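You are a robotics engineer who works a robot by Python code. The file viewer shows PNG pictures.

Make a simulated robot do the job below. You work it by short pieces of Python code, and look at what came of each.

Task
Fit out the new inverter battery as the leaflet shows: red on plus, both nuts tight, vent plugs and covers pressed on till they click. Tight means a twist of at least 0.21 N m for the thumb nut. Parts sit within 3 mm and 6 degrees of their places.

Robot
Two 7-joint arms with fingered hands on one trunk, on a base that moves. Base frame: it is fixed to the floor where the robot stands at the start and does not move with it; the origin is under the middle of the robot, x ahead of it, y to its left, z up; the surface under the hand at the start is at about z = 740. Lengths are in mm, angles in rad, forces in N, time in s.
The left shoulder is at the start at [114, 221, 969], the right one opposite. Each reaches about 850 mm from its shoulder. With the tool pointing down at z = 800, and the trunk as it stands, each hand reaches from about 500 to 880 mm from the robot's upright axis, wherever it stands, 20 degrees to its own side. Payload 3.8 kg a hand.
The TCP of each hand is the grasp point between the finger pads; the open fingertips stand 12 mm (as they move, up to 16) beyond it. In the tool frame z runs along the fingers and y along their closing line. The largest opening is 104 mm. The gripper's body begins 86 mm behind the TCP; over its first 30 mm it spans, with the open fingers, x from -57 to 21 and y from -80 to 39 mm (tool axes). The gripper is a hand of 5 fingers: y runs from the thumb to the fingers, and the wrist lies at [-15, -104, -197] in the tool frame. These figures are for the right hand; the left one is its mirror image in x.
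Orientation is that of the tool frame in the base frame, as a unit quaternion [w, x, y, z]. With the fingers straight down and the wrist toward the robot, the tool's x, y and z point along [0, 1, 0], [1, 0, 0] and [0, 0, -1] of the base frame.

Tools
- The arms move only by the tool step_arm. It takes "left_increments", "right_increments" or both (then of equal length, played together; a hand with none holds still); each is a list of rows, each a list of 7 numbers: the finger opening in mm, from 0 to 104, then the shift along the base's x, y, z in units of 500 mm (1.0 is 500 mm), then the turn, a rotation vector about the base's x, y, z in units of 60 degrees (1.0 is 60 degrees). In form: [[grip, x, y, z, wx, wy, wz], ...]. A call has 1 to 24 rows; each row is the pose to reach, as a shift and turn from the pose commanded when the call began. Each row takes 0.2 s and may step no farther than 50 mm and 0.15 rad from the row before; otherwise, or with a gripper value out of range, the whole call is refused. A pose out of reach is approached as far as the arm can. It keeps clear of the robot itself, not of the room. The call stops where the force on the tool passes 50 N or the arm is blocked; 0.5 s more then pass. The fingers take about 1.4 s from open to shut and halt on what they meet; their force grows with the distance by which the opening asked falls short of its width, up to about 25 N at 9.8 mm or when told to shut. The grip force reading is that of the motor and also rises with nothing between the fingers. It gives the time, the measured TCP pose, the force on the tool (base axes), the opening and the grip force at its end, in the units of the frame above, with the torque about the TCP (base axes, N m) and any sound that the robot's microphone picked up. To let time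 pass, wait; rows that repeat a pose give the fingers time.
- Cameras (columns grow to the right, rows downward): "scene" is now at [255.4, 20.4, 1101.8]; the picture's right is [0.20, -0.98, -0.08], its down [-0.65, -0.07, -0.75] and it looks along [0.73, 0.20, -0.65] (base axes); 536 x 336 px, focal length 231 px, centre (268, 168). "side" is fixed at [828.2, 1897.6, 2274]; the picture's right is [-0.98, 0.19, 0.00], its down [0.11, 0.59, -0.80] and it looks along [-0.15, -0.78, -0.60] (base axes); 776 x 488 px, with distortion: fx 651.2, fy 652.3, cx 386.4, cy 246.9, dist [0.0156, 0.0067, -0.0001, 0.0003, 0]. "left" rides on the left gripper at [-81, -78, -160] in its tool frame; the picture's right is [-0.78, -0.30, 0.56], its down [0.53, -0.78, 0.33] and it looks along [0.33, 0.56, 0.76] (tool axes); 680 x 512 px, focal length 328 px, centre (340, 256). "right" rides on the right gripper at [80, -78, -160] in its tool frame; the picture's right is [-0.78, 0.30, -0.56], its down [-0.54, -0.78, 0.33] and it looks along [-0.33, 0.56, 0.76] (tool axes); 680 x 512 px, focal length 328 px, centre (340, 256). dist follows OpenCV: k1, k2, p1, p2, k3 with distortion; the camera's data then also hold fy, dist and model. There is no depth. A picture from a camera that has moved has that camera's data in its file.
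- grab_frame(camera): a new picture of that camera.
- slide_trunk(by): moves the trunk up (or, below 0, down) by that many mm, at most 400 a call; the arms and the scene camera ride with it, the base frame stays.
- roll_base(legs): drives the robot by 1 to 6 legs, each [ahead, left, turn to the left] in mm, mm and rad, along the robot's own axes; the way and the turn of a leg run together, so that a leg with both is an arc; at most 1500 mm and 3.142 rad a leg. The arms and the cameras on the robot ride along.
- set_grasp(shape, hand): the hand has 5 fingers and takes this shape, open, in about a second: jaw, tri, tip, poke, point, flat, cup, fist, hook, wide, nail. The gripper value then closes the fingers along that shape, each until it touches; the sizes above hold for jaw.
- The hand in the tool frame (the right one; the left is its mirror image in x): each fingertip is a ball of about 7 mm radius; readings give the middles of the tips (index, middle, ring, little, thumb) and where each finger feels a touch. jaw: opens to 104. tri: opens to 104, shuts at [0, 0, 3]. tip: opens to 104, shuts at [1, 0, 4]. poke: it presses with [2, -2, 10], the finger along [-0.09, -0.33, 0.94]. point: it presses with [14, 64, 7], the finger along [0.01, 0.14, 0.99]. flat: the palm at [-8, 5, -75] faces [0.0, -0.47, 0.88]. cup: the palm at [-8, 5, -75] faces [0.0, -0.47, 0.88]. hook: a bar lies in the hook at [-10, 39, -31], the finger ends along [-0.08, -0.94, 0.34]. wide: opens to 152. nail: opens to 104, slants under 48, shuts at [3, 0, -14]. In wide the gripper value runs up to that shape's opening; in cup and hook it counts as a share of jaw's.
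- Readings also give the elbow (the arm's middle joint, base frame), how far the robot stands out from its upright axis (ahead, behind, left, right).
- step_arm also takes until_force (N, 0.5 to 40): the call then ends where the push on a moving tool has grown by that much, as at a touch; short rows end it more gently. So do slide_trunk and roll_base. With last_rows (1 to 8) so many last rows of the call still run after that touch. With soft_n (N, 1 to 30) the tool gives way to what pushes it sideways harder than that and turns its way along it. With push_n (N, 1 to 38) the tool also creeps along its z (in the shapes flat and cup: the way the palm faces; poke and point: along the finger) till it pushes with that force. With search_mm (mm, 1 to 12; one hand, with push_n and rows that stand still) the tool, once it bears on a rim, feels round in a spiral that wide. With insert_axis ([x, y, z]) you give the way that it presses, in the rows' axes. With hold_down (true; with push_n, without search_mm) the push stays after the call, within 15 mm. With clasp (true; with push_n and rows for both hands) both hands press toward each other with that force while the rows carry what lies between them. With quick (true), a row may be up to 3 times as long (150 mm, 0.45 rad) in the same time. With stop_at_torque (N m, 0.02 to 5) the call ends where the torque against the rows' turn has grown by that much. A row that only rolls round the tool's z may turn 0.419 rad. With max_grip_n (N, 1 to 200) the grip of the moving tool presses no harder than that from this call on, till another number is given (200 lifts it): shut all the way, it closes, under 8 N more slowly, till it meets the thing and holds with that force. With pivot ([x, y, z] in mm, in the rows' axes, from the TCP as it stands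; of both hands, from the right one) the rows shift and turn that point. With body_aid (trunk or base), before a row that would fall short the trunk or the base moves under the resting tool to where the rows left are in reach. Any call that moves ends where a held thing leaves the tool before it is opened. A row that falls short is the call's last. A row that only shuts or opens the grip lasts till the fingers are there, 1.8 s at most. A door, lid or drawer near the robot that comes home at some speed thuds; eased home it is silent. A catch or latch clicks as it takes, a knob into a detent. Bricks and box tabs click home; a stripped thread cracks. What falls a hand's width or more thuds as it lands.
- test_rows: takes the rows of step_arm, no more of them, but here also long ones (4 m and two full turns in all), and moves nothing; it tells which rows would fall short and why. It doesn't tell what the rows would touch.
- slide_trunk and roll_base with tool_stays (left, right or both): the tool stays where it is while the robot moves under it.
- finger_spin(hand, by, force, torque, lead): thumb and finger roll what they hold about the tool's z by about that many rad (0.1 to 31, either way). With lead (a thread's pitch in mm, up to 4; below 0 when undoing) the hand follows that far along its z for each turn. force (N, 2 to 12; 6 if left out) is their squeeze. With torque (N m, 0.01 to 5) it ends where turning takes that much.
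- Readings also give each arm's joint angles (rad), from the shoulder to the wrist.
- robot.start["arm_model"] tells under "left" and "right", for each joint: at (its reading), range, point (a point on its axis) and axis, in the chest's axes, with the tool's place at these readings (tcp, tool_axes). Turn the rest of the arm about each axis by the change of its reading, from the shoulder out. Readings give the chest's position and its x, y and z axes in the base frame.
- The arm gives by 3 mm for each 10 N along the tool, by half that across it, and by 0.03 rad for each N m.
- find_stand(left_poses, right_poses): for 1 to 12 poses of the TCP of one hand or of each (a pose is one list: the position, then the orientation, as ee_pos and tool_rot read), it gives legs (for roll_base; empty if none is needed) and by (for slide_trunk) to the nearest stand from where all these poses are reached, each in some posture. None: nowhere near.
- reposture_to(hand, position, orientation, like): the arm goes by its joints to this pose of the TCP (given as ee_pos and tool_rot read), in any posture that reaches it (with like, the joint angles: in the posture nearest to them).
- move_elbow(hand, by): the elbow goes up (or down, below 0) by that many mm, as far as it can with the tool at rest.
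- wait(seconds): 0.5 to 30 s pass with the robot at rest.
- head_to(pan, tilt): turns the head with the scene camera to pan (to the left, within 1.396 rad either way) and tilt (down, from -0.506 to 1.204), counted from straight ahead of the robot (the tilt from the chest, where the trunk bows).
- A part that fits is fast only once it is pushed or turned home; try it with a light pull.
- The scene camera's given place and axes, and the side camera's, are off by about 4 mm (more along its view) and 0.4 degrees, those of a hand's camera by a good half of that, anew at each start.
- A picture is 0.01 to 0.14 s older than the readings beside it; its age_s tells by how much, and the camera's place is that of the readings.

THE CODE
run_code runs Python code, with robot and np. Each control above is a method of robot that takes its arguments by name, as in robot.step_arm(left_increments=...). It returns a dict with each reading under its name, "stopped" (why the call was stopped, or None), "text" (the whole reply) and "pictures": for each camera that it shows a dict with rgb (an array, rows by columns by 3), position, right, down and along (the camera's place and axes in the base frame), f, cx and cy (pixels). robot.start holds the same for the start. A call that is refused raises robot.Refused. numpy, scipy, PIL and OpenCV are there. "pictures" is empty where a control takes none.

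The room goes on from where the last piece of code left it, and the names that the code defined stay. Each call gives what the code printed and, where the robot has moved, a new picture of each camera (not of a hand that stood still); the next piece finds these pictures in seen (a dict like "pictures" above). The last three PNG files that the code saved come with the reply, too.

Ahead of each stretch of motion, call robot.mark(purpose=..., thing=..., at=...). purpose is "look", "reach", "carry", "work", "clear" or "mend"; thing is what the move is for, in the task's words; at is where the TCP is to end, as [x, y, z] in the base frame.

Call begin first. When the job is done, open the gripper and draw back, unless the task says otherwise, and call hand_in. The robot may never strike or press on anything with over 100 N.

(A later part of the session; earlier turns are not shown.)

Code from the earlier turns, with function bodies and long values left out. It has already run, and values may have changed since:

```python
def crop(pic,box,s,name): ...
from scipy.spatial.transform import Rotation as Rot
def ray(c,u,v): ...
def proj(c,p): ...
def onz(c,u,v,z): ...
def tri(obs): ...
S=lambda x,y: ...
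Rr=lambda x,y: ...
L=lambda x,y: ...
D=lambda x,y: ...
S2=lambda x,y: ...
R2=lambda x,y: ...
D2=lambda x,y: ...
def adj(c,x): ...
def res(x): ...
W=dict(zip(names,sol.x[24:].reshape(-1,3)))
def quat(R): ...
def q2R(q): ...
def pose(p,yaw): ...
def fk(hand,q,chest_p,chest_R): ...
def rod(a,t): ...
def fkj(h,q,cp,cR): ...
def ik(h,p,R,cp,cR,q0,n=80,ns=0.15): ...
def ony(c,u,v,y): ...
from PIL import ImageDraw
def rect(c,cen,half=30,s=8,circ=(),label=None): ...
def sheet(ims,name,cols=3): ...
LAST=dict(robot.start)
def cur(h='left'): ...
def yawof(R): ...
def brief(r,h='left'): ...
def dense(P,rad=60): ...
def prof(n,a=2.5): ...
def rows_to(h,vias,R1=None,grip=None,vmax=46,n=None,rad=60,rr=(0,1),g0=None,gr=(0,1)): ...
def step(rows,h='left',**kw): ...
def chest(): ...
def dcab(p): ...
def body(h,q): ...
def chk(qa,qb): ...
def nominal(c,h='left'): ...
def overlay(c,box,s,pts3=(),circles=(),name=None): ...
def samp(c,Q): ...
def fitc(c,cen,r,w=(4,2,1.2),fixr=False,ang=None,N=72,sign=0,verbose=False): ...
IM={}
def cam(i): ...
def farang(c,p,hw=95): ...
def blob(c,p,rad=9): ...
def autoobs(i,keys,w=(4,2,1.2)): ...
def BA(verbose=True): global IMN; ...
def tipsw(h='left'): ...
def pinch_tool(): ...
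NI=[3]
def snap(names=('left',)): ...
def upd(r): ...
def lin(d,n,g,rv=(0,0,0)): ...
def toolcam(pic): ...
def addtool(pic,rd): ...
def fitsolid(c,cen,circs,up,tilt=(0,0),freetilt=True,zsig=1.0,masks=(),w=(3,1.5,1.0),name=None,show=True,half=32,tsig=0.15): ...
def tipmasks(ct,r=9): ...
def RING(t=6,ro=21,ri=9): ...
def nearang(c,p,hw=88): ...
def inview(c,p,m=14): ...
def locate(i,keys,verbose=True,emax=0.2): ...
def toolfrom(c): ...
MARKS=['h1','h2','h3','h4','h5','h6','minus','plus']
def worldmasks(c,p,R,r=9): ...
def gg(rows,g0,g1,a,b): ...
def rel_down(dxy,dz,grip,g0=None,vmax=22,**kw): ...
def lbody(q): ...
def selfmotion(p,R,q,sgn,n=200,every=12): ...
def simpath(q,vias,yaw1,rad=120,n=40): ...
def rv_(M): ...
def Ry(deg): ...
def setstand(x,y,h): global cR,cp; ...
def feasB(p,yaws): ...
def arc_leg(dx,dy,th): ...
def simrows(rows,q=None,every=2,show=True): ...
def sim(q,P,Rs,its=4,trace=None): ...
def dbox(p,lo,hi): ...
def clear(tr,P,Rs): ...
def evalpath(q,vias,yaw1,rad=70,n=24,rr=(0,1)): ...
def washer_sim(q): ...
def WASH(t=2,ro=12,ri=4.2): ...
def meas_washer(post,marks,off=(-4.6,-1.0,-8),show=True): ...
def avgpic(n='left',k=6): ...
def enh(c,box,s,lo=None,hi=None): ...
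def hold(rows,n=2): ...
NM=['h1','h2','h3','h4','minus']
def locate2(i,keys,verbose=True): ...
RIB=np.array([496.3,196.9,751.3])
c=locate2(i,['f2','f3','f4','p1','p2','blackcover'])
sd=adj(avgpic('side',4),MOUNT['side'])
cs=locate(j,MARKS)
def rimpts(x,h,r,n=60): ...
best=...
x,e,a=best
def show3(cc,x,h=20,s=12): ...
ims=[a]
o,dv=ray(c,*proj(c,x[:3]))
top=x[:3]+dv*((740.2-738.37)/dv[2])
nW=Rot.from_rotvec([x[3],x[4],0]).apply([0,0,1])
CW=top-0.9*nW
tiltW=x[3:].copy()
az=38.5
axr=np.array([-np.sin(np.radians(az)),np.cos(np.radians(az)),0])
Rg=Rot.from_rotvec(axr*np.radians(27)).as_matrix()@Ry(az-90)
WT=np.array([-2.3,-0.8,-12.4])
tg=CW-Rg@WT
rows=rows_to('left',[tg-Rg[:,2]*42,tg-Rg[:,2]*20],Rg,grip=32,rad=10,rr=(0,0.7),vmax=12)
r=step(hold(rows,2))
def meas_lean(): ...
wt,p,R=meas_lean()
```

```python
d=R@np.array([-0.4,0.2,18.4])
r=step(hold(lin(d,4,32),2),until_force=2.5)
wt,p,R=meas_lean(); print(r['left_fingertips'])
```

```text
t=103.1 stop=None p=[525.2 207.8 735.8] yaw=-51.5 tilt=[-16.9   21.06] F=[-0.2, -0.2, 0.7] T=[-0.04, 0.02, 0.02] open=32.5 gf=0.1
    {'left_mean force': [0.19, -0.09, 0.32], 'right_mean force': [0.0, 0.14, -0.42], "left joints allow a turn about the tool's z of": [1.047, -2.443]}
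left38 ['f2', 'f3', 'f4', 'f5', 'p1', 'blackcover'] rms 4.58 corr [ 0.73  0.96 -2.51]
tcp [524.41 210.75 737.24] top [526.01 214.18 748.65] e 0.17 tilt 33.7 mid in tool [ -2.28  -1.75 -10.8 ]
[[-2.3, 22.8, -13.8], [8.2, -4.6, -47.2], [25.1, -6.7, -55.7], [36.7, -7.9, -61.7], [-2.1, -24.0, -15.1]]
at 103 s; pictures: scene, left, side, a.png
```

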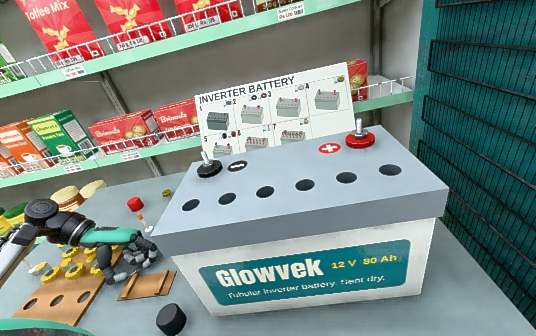

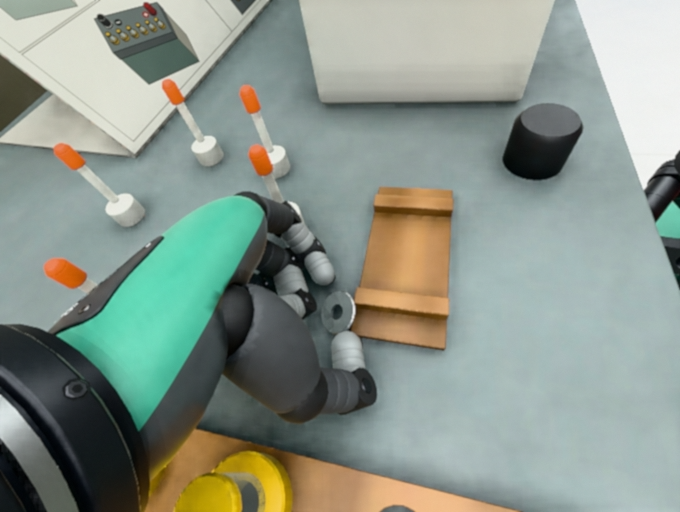

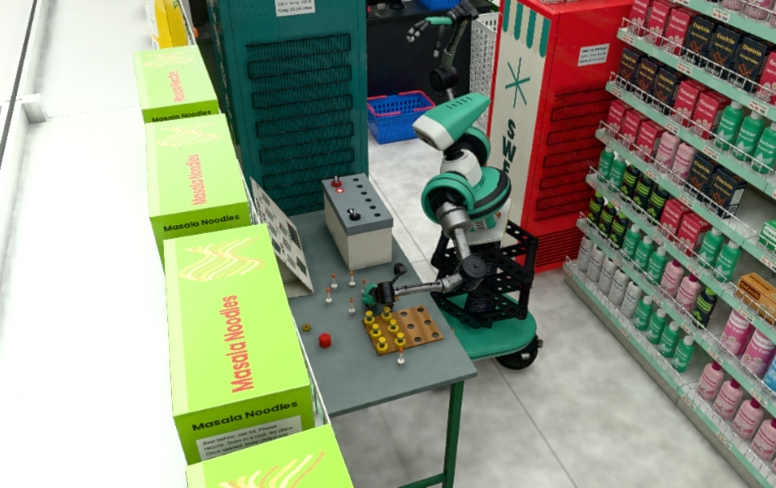

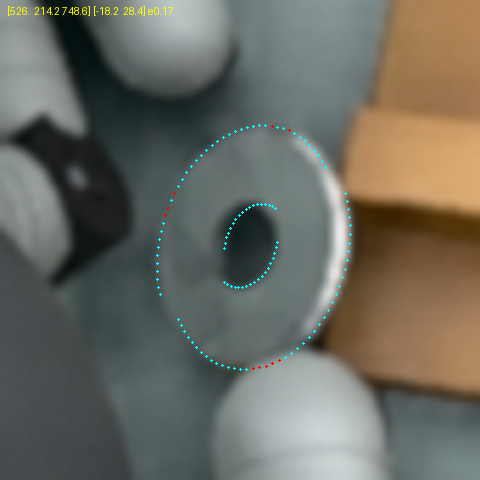

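```python
r=step(lin([0,0,0],1,0),max_grip_n=5); print(r['left_fingertips'])
def washer_tool(off,tilt=(0,0),tsig=0.2):
    i=snap(); ct=toolcam(IM[i][1])
    x,e,a=fitsolid(ct,off,WASH(1.8,11.9,4.3),[0,0,-1],tilt=tilt,masks=tipmasks(ct,8.5),zsig=0.05,half=20,w=(2,1.2,0.8,0.6),tsig=tsig); print('in tool',x[:3],np.degrees(x[3:]),round(e,2)); return x,a
xa,a=washer_tool([-2.8,-1,-13.1],(0,-0.12))
r=step(hold(lin([3,2.5,14],2,0),2)); print(r['left_fingertips'])
xb,b=washer_tool(xa[:3],xa[3:]); sheet([a,b],'a.png')
c=cam(f'left{NI[0]-1}')
for k in ['f1','f2','f3','f4','f5']: print(k,onz(c,*blob(c,W[k]),W[k][2])-W[k])
```

```text
t=104.7 stop=None p=[525.3 207.9 736.8] yaw=-51.5 tilt=[-16.94  21.16] F=[1.6, 2.0, 1.9] T=[-0.01, 0.04, 0.0] open=16.8 gf=5.0
    {'left_mean force': [0.19, 0.4, 0.36], 'left_touch': [[-3.5, 9.7, -12.7], None, None, None, [-2.9, -11.7, -9.0]], 'right_mean force': [0.04, -0.05, -0.16], "left joints allow a turn about the tool's z of": [1.047, -2.443]}
[[-3.5, 14.3, -13.1], [8.0, -4.1, -52.5], [24.9, -7.0, -60.8], [35.5, -7.0, -66.7], [-3.3, -16.7, -15.2]]
in tool [ -3.48  -2.3  -13.1 ] [-13.78  -8.86] 0.15
t=105.6 stop=None p=[528.3 210.6 748.8] yaw=-51.6 tilt=[-16.82  21.21] F=[0.0, 1.0, -0.2] T=[-0.01, -0.01, 0.0] open=14.1 gf=4.6
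    {'left_mean force': [-0.43, -0.11, 0.17], 'left_touch': [[-4.3, 9.1, -13.4], None, None, None, [-5.3, -12.0, -7.7]], 'right_mean force': [-0.35, -0.07, -0.09], "left joints allow a turn about the tool's z of": [0.873, -2.443]}
[[-3.5, 14.3, -13.1], [8.5, -3.0, -56.6], [25.9, -5.4, -64.1], [36.0, -6.2, -69.5], [-3.0, -15.6, -14.7]]
in tool [ -4.33  -3.21 -13.1 ] [-13.59  -6.39] 0.11
f1 [ 2.88 -4.2   0.  ]
f2 [-1.15 -2.64  0.  ]
f3 [-1.26 -2.93  0.  ]
f4 [-1.73 -2.59  0.  ]
f5 [-0.66 -3.23  0.  ]
at 106 s; pictures: scene, left, side, a.png
```

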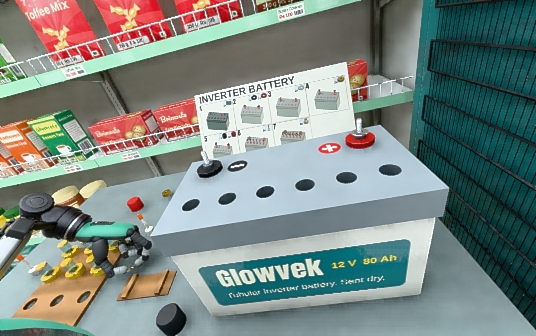

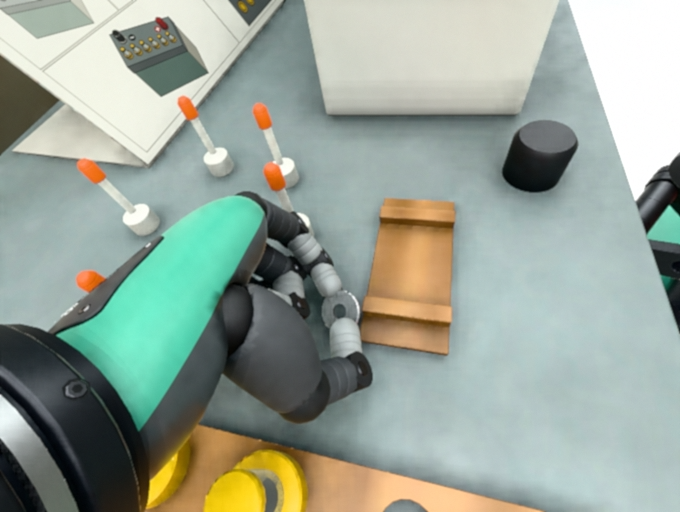

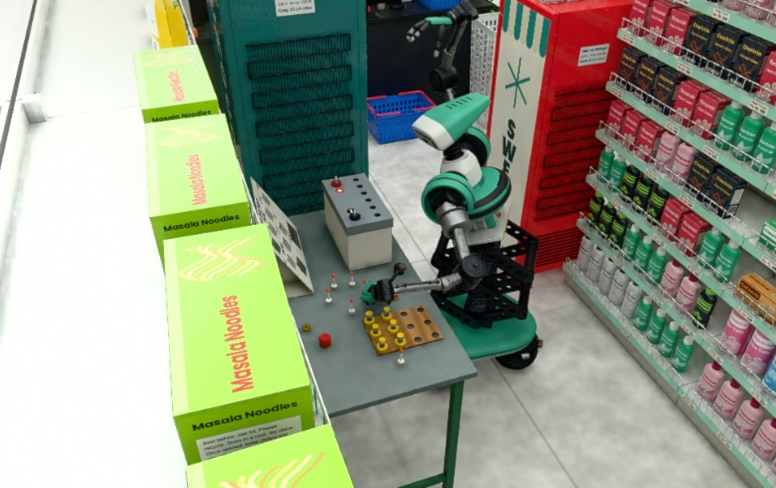

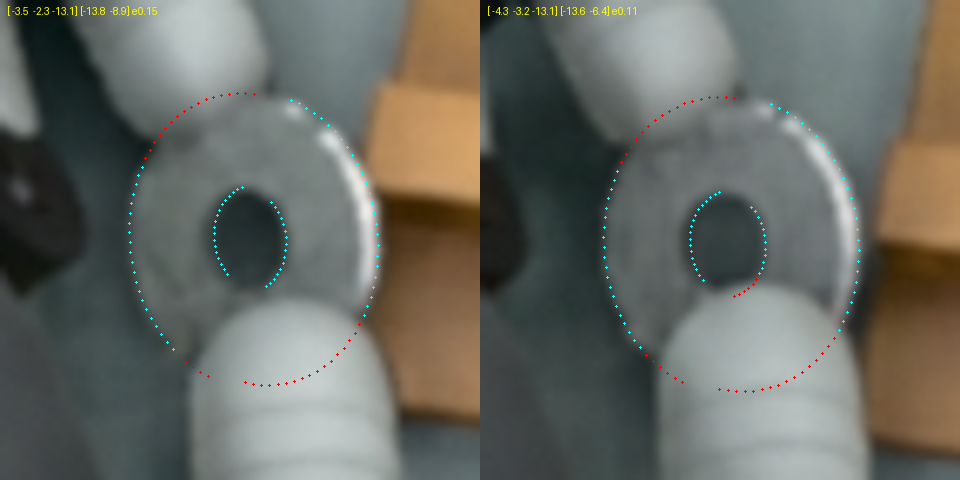

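```python
r=upd(robot.wait(seconds=2.0)); brief(r); print(r['left_fingertips'])
xc,c_=washer_tool(xb[:3],xb[3:]); sheet([b,c_],'a.png')
```

```text
t=107.6 stop=None p=[528.5 210.8 749. ] yaw=-51.5 tilt=[-16.87  20.95] F=[-0.2, -0.1, 0.7] T=[0.03, -0.01, -0.01] open=14.1 gf=4.9
    {'left_mean force': [-0.03, 0.08, 0.07], 'left_touch': [[-4.4, 8.9, -11.7], None, None, None, [-4.4, -12.7, -6.8]], 'right_mean force': [0.02, -0.02, 0.02]}
[[-3.5, 14.3, -13.1], [8.5, -3.0, -56.6], [25.9, -5.4, -64.1], [36.0, -6.2, -69.5], [-3.0, -15.6, -14.7]]
in tool [ -4.4  -3.2 -13.1] [-13.49  -6.63] 0.13
at 108 s; pictures: scene, side, a.png
```

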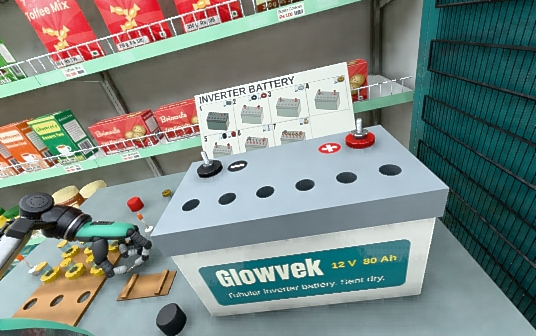

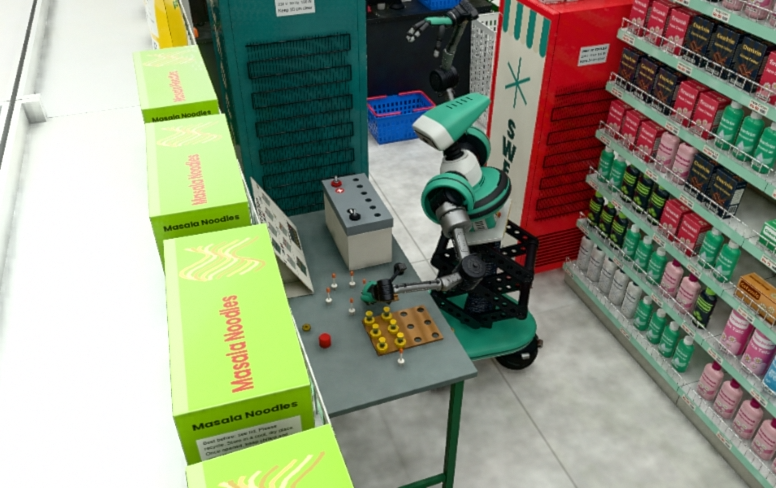

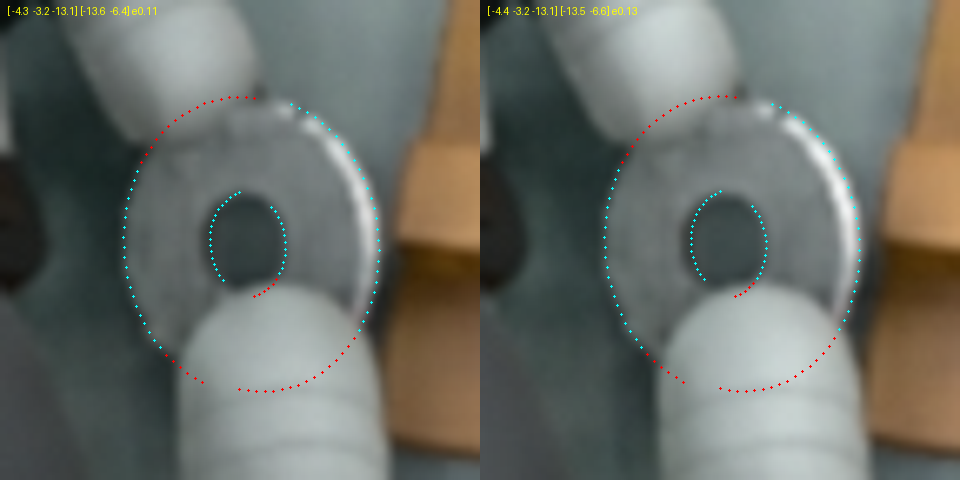

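```python
WO=np.array([-3.0,-1.85,-10.4]); WTI=np.radians([-13.5,-6.6,0])
Rg=Ry(-35)@Rot.from_rotvec(WTI).as_matrix().T; tg=W['nbase']+[0,0,38+12]-Rg@WO
robot.mark(purpose='carry',thing='washer',at=[float(tg[0]),float(tg[1]),951])
p=cur()[0]
rows=rows_to('left',[p+[10,8,80],[570,170,1000],[tg[0],tg[1]+20,1035],[tg[0],tg[1],1025],tg],Rg,grip=0,rad=50,rr=(0.05,0.8),vmax=42)
print(len(rows),simrows(rows,every=3),robot.test_rows(left_increments=rows)['text'][:300].split('\n')[0])
```

```text
0 [529. 212. 759.] cam [481. 273. 939.] [-0.56  0.87  1.3   1.58  1.96 -1.8  -0.78] elb [237. 257. 866.] wr [545. 357. 928.]
3 [545. 207. 867.] cam [ 483.  237. 1050.] [-0.6   0.99  1.59  1.68  1.93 -1.89 -0.53] elb [261. 267. 896.] wr [ 542.  325. 1057.]
6 [566. 169. 981.] cam [ 490.  158. 1161.] [-0.69  1.25  1.91  1.72  1.86 -1.99 -0.24] elb [316. 268. 949.] wr [ 541.  247. 1189.]
9 [ 580.   57. 1022.] cam [ 493.    5. 1189.] [-1.    1.52  2.25  1.92  1.76 -1.99  0.15] elb [379. 246. 992.] wr [ 534.   90. 1238.]
12 [585. -23. 994.] cam [ 497.  -82. 1157.] [-0.51  1.64  1.64  2.05  1.72 -1.88  0.37] elb [ 409.  227. 1007.] wr [ 536.    1. 1210.]
13 [585. -23. 982.] cam [ 497.  -82. 1146.] [-0.52  1.62  1.63  2.08  1.71 -1.86  0.37] elb [ 405.  230. 1002.] wr [ 536.    1. 1199.]
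14 (array([-0.52,  1.62,  1.63,  2.08,  1.71, -1.86,  0.37]), np.float64(1.76534765276605)) every row is in reach
at 108 s; pictures: scene, side
```

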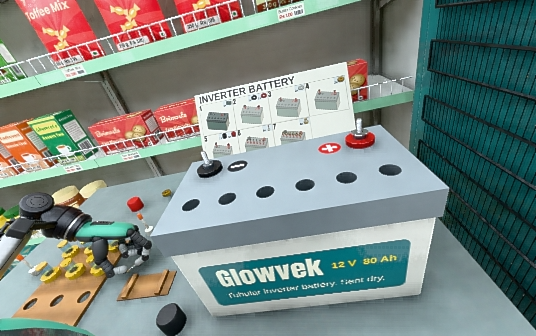

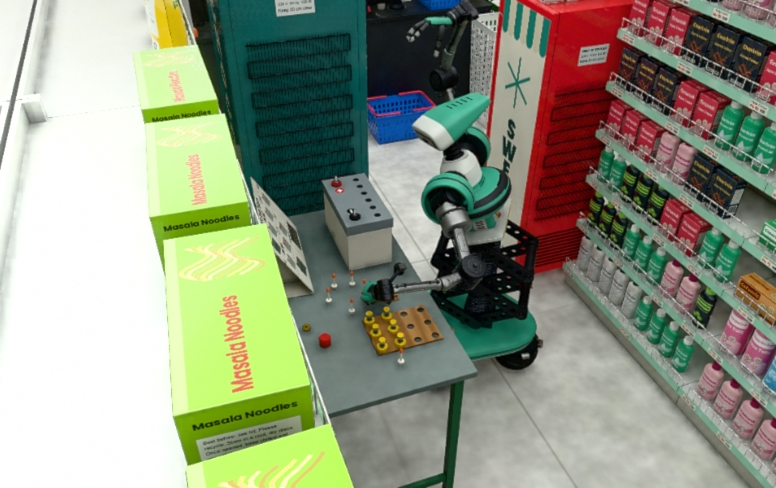

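```python
rows=rows_to('left',[p+[10,8,80],[590,130,985],[tg[0]+3,tg[1]+30,1012],[tg[0],tg[1],1008],tg],Rg,grip=0,rad=50,rr=(0.05,0.97),vmax=40)
print(len(rows),simrows(rows,every=2))
r=step(hold(rows,2)); print(r['left_joint angles'],r['left_elbow'])
def meas_washer(post,marks,off,dz=0):
    i,j=snap(('left','scene'))
    cl=locate(i,marks,verbose=False); cs=locate(j,MARKS,verbose=False); p,R=toolfrom(cl)
    x1,e1,a=fitsolid(cl,p+R@off,WASH(1.8,11.9,4.3),[0,0,1],masks=worldmasks(cl,p,R,8.5),zsig=0.05,half=20,w=(1.2,0.8,0.6),tsig=0.08,tilt=(0,0))
    pb=W[post]; cc=[(pb+[0,0,38],3),(pb+[0,0,16],8.5)]; u=proj(cs,pb+[0,0,36]).astype(int)
    sheet([a,overlay(cl,(312,278,382,346),7,[],cc),overlay(cs,(u[0]-20,u[1]-20,u[0]+20,u[1]+20),12,[],cc+[(x1[:3],12,(255,0,255))])],'a.png',3)
    d=(pb-x1[:3])[:2]; print('tcp',p,'washer',x1[:3],'tilt',np.degrees(x1[3:]),'tool',R.T@(x1[:3]-p),'d',d); return d,p
if r['stopped'] is None: d,p=meas_washer('nbase',NM,WO)
```

```text
0 [529. 212. 759.] cam [481. 273. 938.] [-0.56  0.87  1.3   1.58  1.96 -1.8  -0.78] elb [237. 257. 866.] wr [545. 357. 928.]
2 [539. 212. 824.] cam [ 484.  256. 1007.] [-0.58  0.93  1.47  1.64  1.96 -1.86 -0.63] elb [250. 264. 884.] wr [ 545.  343. 1005.]
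4 [559. 181. 894.] cam [ 494.  201. 1078.] [-0.6   1.06  1.62  1.73  1.92 -1.88 -0.41] elb [278. 268. 907.] wr [ 552.  290. 1089.]
6 [581. 141. 960.] cam [ 507.  138. 1141.] [-0.6   1.25  1.74  1.77  1.87 -1.92 -0.2 ] elb [322. 266. 940.] wr [ 559.  227. 1165.]
8 [589.  74. 996.] cam [ 508.   45. 1172.] [-0.6   1.42  1.79  1.88  1.81 -1.92  0.04] elb [363. 254. 970.] wr [ 555.  133. 1209.]
10 [ 587.   -5. 1009.] cam [ 500.  -57. 1176.] [-0.61  1.63  1.8   1.98  1.75 -1.92  0.31] elb [ 406.  229. 1003.] wr [ 541.   28. 1226.]
12 [585. -23. 982.] cam [ 497.  -82. 1146.] [-0.65  1.62  1.76  2.08  1.71 -1.87  0.37] elb [ 406.  229. 1000.] wr [ 536.    1. 1199.]
12 [585. -23. 982.] cam [ 497.  -82. 1146.] [-0.65  1.62  1.76  2.08  1.71 -1.87  0.37] elb [ 406.  229. 1000.] wr [ 536.    1. 1199.]
13 (array([-0.65,  1.62,  1.76,  2.08,  1.71, -1.87,  0.37]), np.float64(0.22543578896244906))
t=110.8 stop=None p=[585.6 -22.9 984.7] yaw=-34.2 tilt=[12.88  7.59] F=[-0.3, 0.1, 0.3] T=[-0.02, 0.04, 0.02] open=13.6 gf=4.7
    {'left_mean force': [0.06, -0.71, -0.21], 'left_touch': [[-3.0, 9.3, -11.6], None, None, None, [-4.4, -12.8, -7.0]], 'right_mean force': [-0.05, -0.05, 0.07], "left joints allow a turn about the tool's z of": [1.396, -0.349]}
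[-0.62, 1.621, 1.733, 2.075, 1.709, -1.866, 0.374] [407.3, 230.4, 1000.3]
tcp [585.27 -22.76 984.23] washer [584.12 -26.18 994.4 ] tilt [3.85 0.92] tool [ -2.35  -1.43 -10.43] d [ 0.46 -0.36]
at 111 s; pictures: scene, left, side, a.png
```

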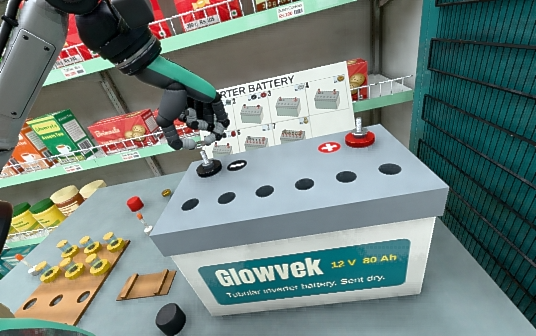

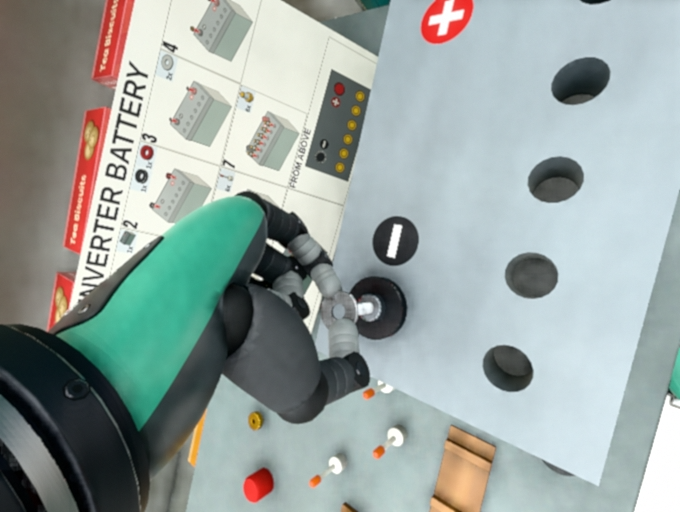

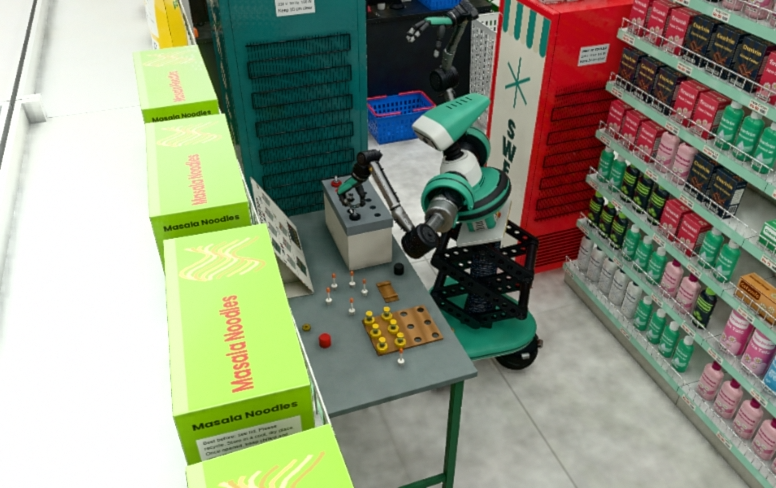

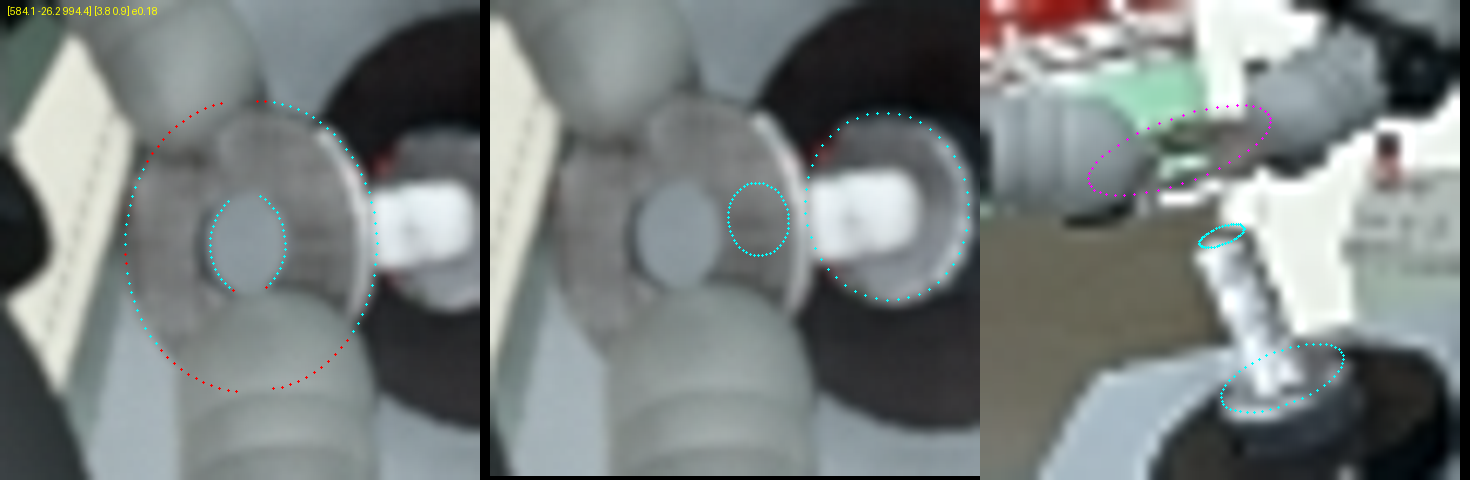

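```python
WO=np.array([-2.2,-1.3,-10.0])
r=step(hold(lin([0.15,-0.5,-9.0],3,0),2))
if r['stopped'] is None: d,p=meas_washer('nbase',NM,WO)
```

```text
t=111.9 stop=None p=[585.3 -22.6 975.6] yaw=-34.4 tilt=[12.89  7.58] F=[0.0, 0.2, 0.2] T=[0.0, 0.01, 0.04] open=13.6 gf=5.0
    {'left_mean force': [-0.12, -0.23, -0.2], 'left_touch': [[-2.8, 9.9, -11.6], None, None, None, [-4.0, -11.9, -7.9]], 'right_mean force': [-0.15, -0.08, -0.13], "left joints allow a turn about the tool's z of": [1.396, -0.524]}
tcp [586.46 -22.82 975.7 ] washer [585.61 -26.   985.43] tilt [4.3  0.09] tool [ -2.02  -1.22 -10.  ] d [-1.03 -0.54]
at 112 s; pictures: scene, left, side, a.png
```

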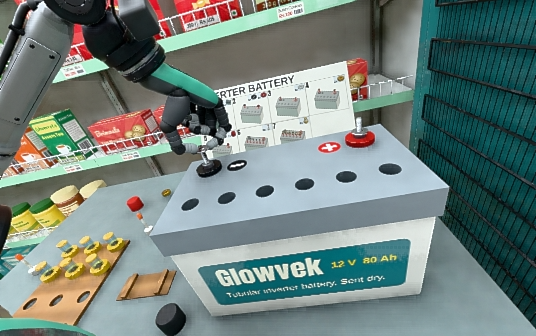

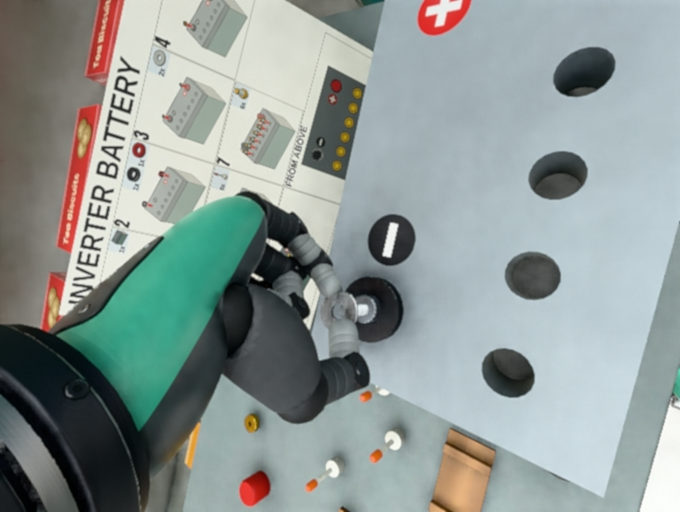

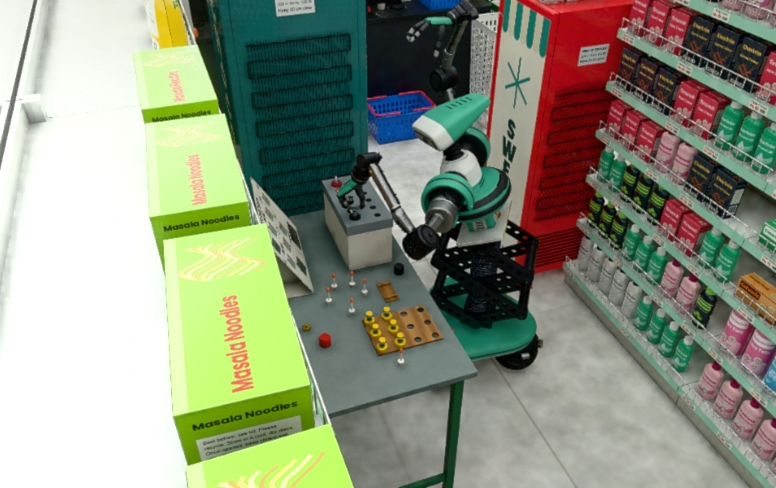

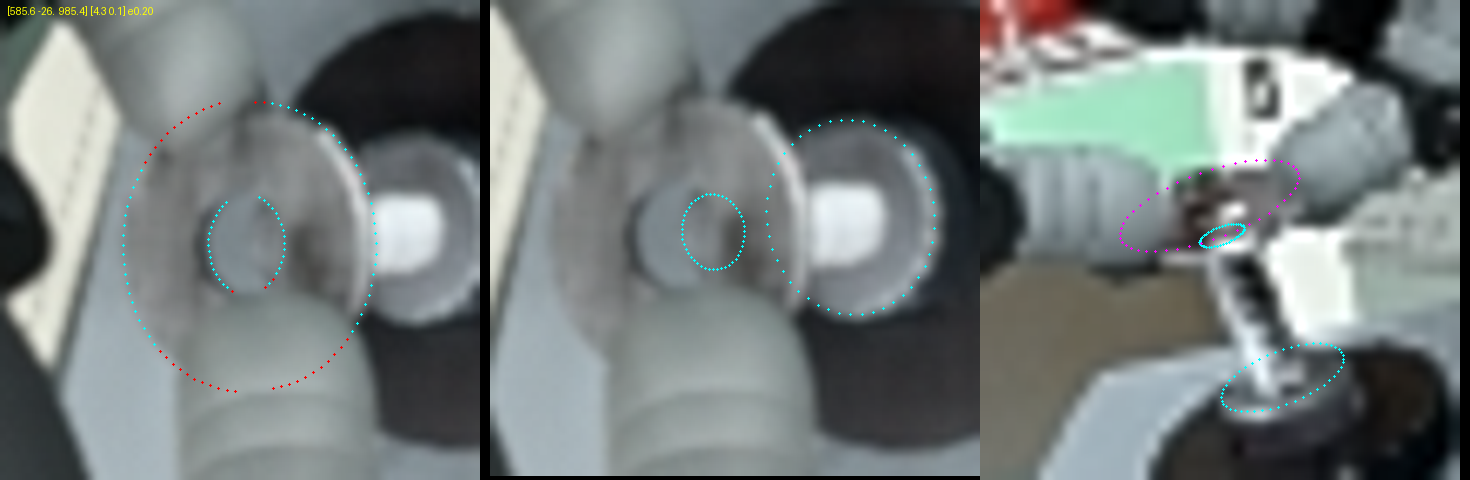

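```python
rows=[[0,-1.25/500,-0.6/500,-z/500,0,0,0] for z in (0.7,1.5,2.3,3.1,4,5,6,7)]
r=step(hold(rows,2),until_force=3)
d,p=meas_washer('nbase',NM,WO)
```

```text
t=114.1 stop=None p=[583.8 -24.3 969.5] yaw=-34.2 tilt=[12.88  7.59] F=[0.4, 0.3, 0.5] T=[-0.01, 0.04, -0.01] open=13.6 gf=5.0
    {'left_mean force': [0.25, 0.11, 0.16], 'left_touch': [[-2.6, 10.0, -12.9], None, None, None, [-3.6, -12.2, -8.2]], 'right_mean force': [-0.16, -0.25, -0.15], "left joints allow a turn about the tool's z of": [1.396, -0.524]}
tcp [584.03 -23.6  969.04] washer [583.65 -26.94 978.77] tilt [4.14 2.38] tool [ -1.87  -0.76 -10.09] d [0.94 0.39]
at 114 s; pictures: scene, left, side, a.png
```

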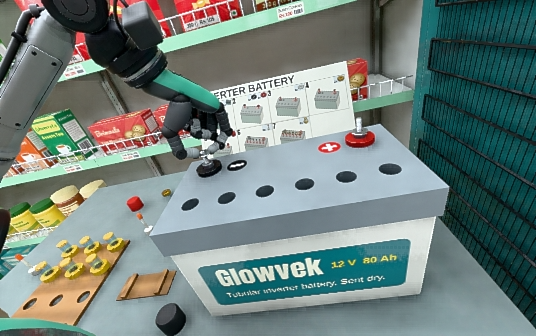

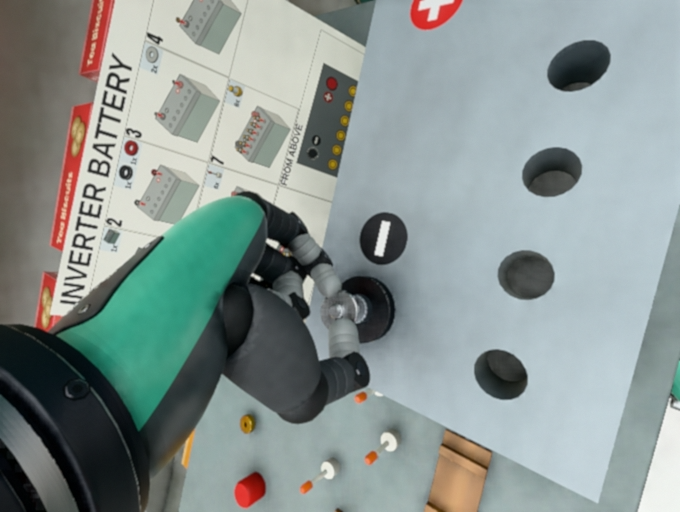

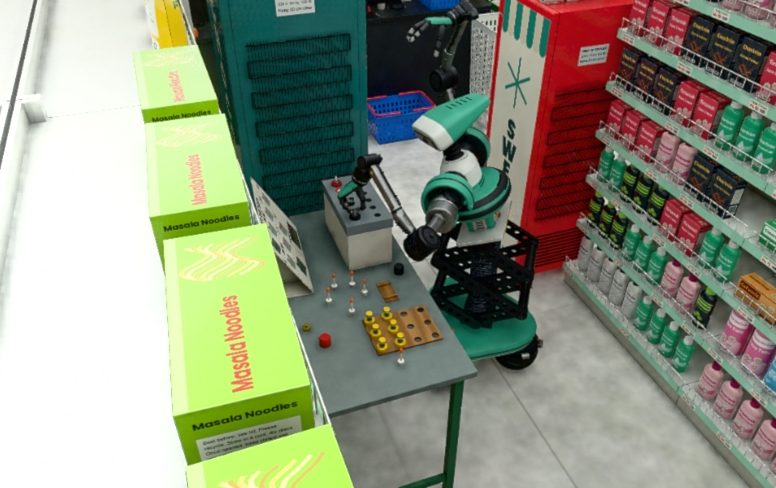

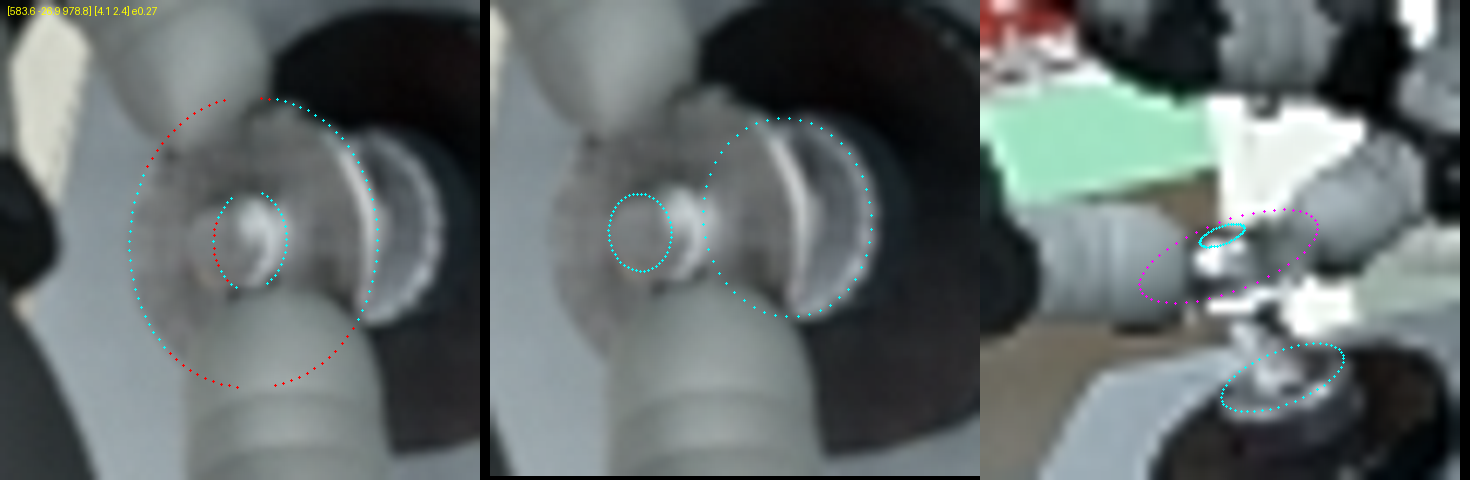

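```python
rows=[[0,0.4/500,0.2/500,-z/500,0,0,0] for z in (2,5,9,12.5,15,17,18.5)]
r=step(rows,until_force=3)
robot.mark(purpose='clear',thing='washer',at=[600,0,1030])
r=step(lin([0,0,0],1,32))
i=snap(); crop(IM[i][1],(280,250,420,380),6,'a.png')
print('leaflet foot',onz(cam('left0'),320+355/3,230/3,740.5),onz(cam('left1'),380+210/4.5,598/4.5,740.5),'table back',onz(cam('left2'),272,147,740),onz(cam('left2'),640,0,740))
```

```text
t=116.3 stop=stopped in row 7 (left hand): the force on the tool changed by as much as was asked; the commanded pose now lies on the row's line, as far along as the tool got p=[586.  -24.1 952.4] yaw=-34.2 tilt=[12.88  7.59] F=[-0.4, 0.0, 2.0] T=[-0.03, -0.04, 0.02] open=14.0 gf=4.7
    {'left_touch': [[-3.4, 10.9, -11.7], None, None, None, [-3.0, -12.1, -8.3]], "left joints allow a turn about the tool's z of": [1.571, -0.524], 'stopped in row 7 (left hand)': "the force on the tool changed by as much as was asked; the commanded pose now lies on the row's line, as far along as the tool got"}
t=117.8 stop=None p=[585.5 -24.1 952. ] yaw=-34.2 tilt=[12.88  7.59] F=[-0.1, -1.0, 0.4] T=[0.02, -0.03, 0.03] open=34.8 gf=0.0
    {'left_mean force': [-0.06, 0.13, 1.14], 'right_mean force': [0.01, -0.03, 0.16], "left joints allow a turn about the tool's z of": [1.571, -0.524]}
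leaflet foot [949.32 139.52 740.5 ] [953.15 139.23 740.5 ] table back [880.81 677.84 740.  ] [919.61 299.57 740.  ]
at 118 s; pictures: scene, left, side, a.png
```

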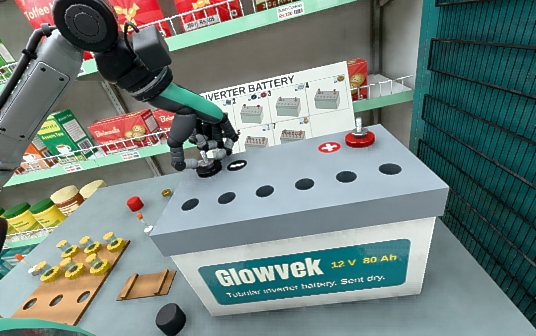

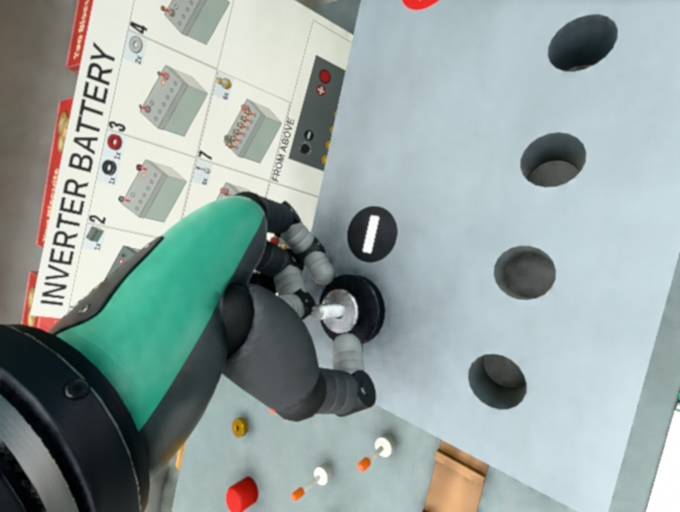

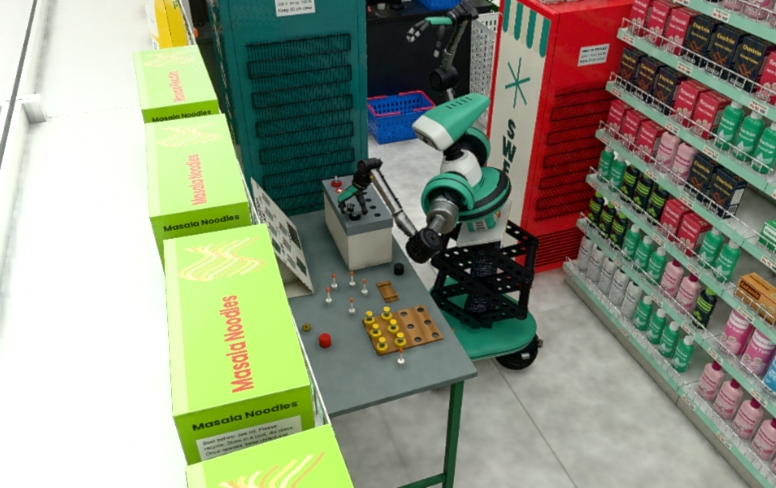

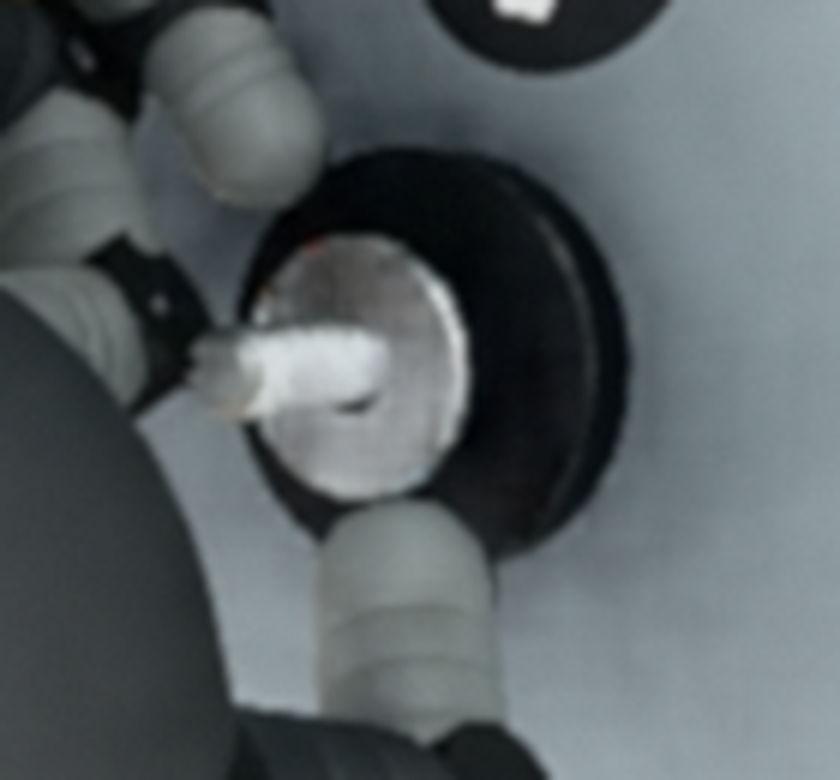

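```python
print('shelf tag',tri([(cam('scene0'),173.5,84),(cam('left7'),299,68),(cam('scene1'),128.5,98.5)]))
p=cur()[0]
robot.mark(purpose='reach',thing='thumb nut',at=[902,217,744])
rows=rows_to('left',[p+[0,0,62],[640,70,1015]],Ry(-25),grip=34,rad=40,rr=(0.25,1))
r=step(rows)
r=upd(robot.set_grasp(shape='tip',hand='left')); print(r['left_fingertips'])
x0,y0,h0=LAST['robot x, y, heading']; leg=arc_leg(86-x0,-115-y0,np.radians(-28)-h0); print(leg)
r=upd(robot.roll_base(legs=[leg])); brief(r); print(r['robot x, y, heading']); cp,cR=chest(); print(cp+cR@[39.6,221,0.2])
for yw in (-25,-30):
    rows=rows_to('left',[[760,290,960],[880,235,850],[902.5,217,810],[902.5,217,744]],Ry(yw),grip=42,rad=50)
    print(simrows(rows,every=2),robot.test_rows(left_increments=rows)['text'][:300].split('\n')[0])
```

```text
shelf tag (array([959.09, 521.61, 825.  ]), [1.0, 1.0, 0.7])
t=119.7 stop=None p=[ 639.3   70.1 1015.5] yaw=-25.1 tilt=[ 0.16 -0.04] F=[0.3, -0.2, 0.2] T=[0.02, 0.0, 0.01] open=34.2 gf=0.0
    {"left joints allow a turn about the tool's z of": [1.222, -0.698]}
[[-0.4, 58.4, 2.0], [7.9, -4.0, -47.8], [24.4, -6.7, -56.0], [35.9, -7.9, -62.1], [-2.7, -59.0, 1.9]]
[11.571113062494478, 59.72502910617233, -0.03169219055841227]
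t=122.4 stop=None p=[ 684.1   99.2 1016.5] yaw=-26.8 tilt=[ 0.32 -0.08] F=[0.1, -0.6, 0.1] T=[0.02, 0.02, 0.03] open=98.6 gf=0.0
[87.8, -118.1, -0.484]
[289.27  26.07 973.11]
0 [ 688.  111. 1013.] cam [ 582.   73. 1173.] [-0.49  1.42  1.69  1.86  1.6  -1.76  0.16] elb [415. 291. 967.] wr [ 602.  170. 1210.]
2 [715. 177. 993.] cam [ 609.  139. 1153.] [-0.5   1.37  1.68  1.7   1.56 -1.73 -0.06] elb [404. 296. 957.] wr [ 628.  236. 1191.]
4 [747. 256. 969.] cam [ 641.  217. 1129.] [-0.52  1.38  1.66  1.43  1.53 -1.68 -0.32] elb [406. 295. 958.] wr [ 660.  314. 1167.]
6 [806. 269. 918.] cam [ 700.  230. 1077.] [-0.59  1.46  1.51  1.21  1.59 -1.47 -0.44] elb [426. 286. 971.] wr [ 719.  328. 1115.]
8 [867. 241. 861.] cam [ 761.  201. 1020.] [-0.71  1.61  1.34  1.04  1.74 -1.22 -0.48] elb [460. 265. 986.] wr [ 779.  299. 1058.]
10 [902. 218. 786.] cam [797. 178. 946.] [-0.9   1.73  1.22  0.93  1.96 -0.99 -0.55] elb [486. 243. 985.] wr [814. 276. 984.]
12 [902. 217. 744.] cam [798. 177. 904.] [-1.    1.74  1.19  0.92  2.06 -0.88 -0.6 ] elb [489. 241. 978.] wr [814. 275. 941.]
12 [902. 217. 744.] cam [798. 177. 904.] [-1.    1.74  1.19  0.92  2.06 -0.88 -0.6 ] elb [489. 241. 978.] wr [814. 275. 941.]
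(array([-1.  ,  1.74,  1.19,  0.92,  2.06, -0.88, -0.6 ]), np.float64(0.24276661280391976)) every row is in reach
0 [ 688.  111. 1013.] cam [ 582.   73. 1173.] [-0.49  1.42  1.69  1.86  1.6  -1.76  0.16] elb [415. 291. 967.] wr [ 602.  170. 1210.]
2 [715. 177. 993.] cam [ 608.  140. 1153.] [-0.5   1.37  1.68  1.69  1.57 -1.73 -0.07] elb [405. 295. 957.] wr [ 629.  237. 1191.]
4 [747. 256. 969.] cam [ 640.  220. 1129.] [-0.52  1.38  1.65  1.41  1.54 -1.69 -0.35] elb [407. 294. 959.] wr [ 662.  317. 1167.]
6 [806. 269. 918.] cam [ 699.  235. 1077.] [-0.59  1.47  1.51  1.18  1.62 -1.48 -0.5 ] elb [429. 284. 973.] wr [ 722.  332. 1115.]
8 [867. 241. 861.] cam [ 759.  208. 1020.] [-0.72  1.63  1.34  0.99  1.8  -1.24 -0.57] elb [464. 261. 989.] wr [ 783.  305. 1058.]
10 [902. 218. 786.] cam [794. 186. 946.] [-0.92  1.76  1.24  0.86  2.04 -1.03 -0.68] elb [492. 237. 986.] wr [819. 283. 984.]
12 [902. 217. 744.] cam [794. 186. 904.] [-1.03  1.77  1.21  0.84  2.15 -0.93 -0.75] elb [496. 234. 977.] wr [820. 283. 941.]
12 [902. 217. 744.] cam [794. 186. 904.] [-1.03  1.77  1.21  0.84  2.15 -0.93 -0.75] elb [496. 234. 977.] wr [820. 283. 941.]
(array([-1.03,  1.77,  1.21,  0.84,  2.15, -0.93, -0.75]), np.float64(0.24152179722640785)) every row is in reach
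at 122 s; pictures: scene, right, left, side
```

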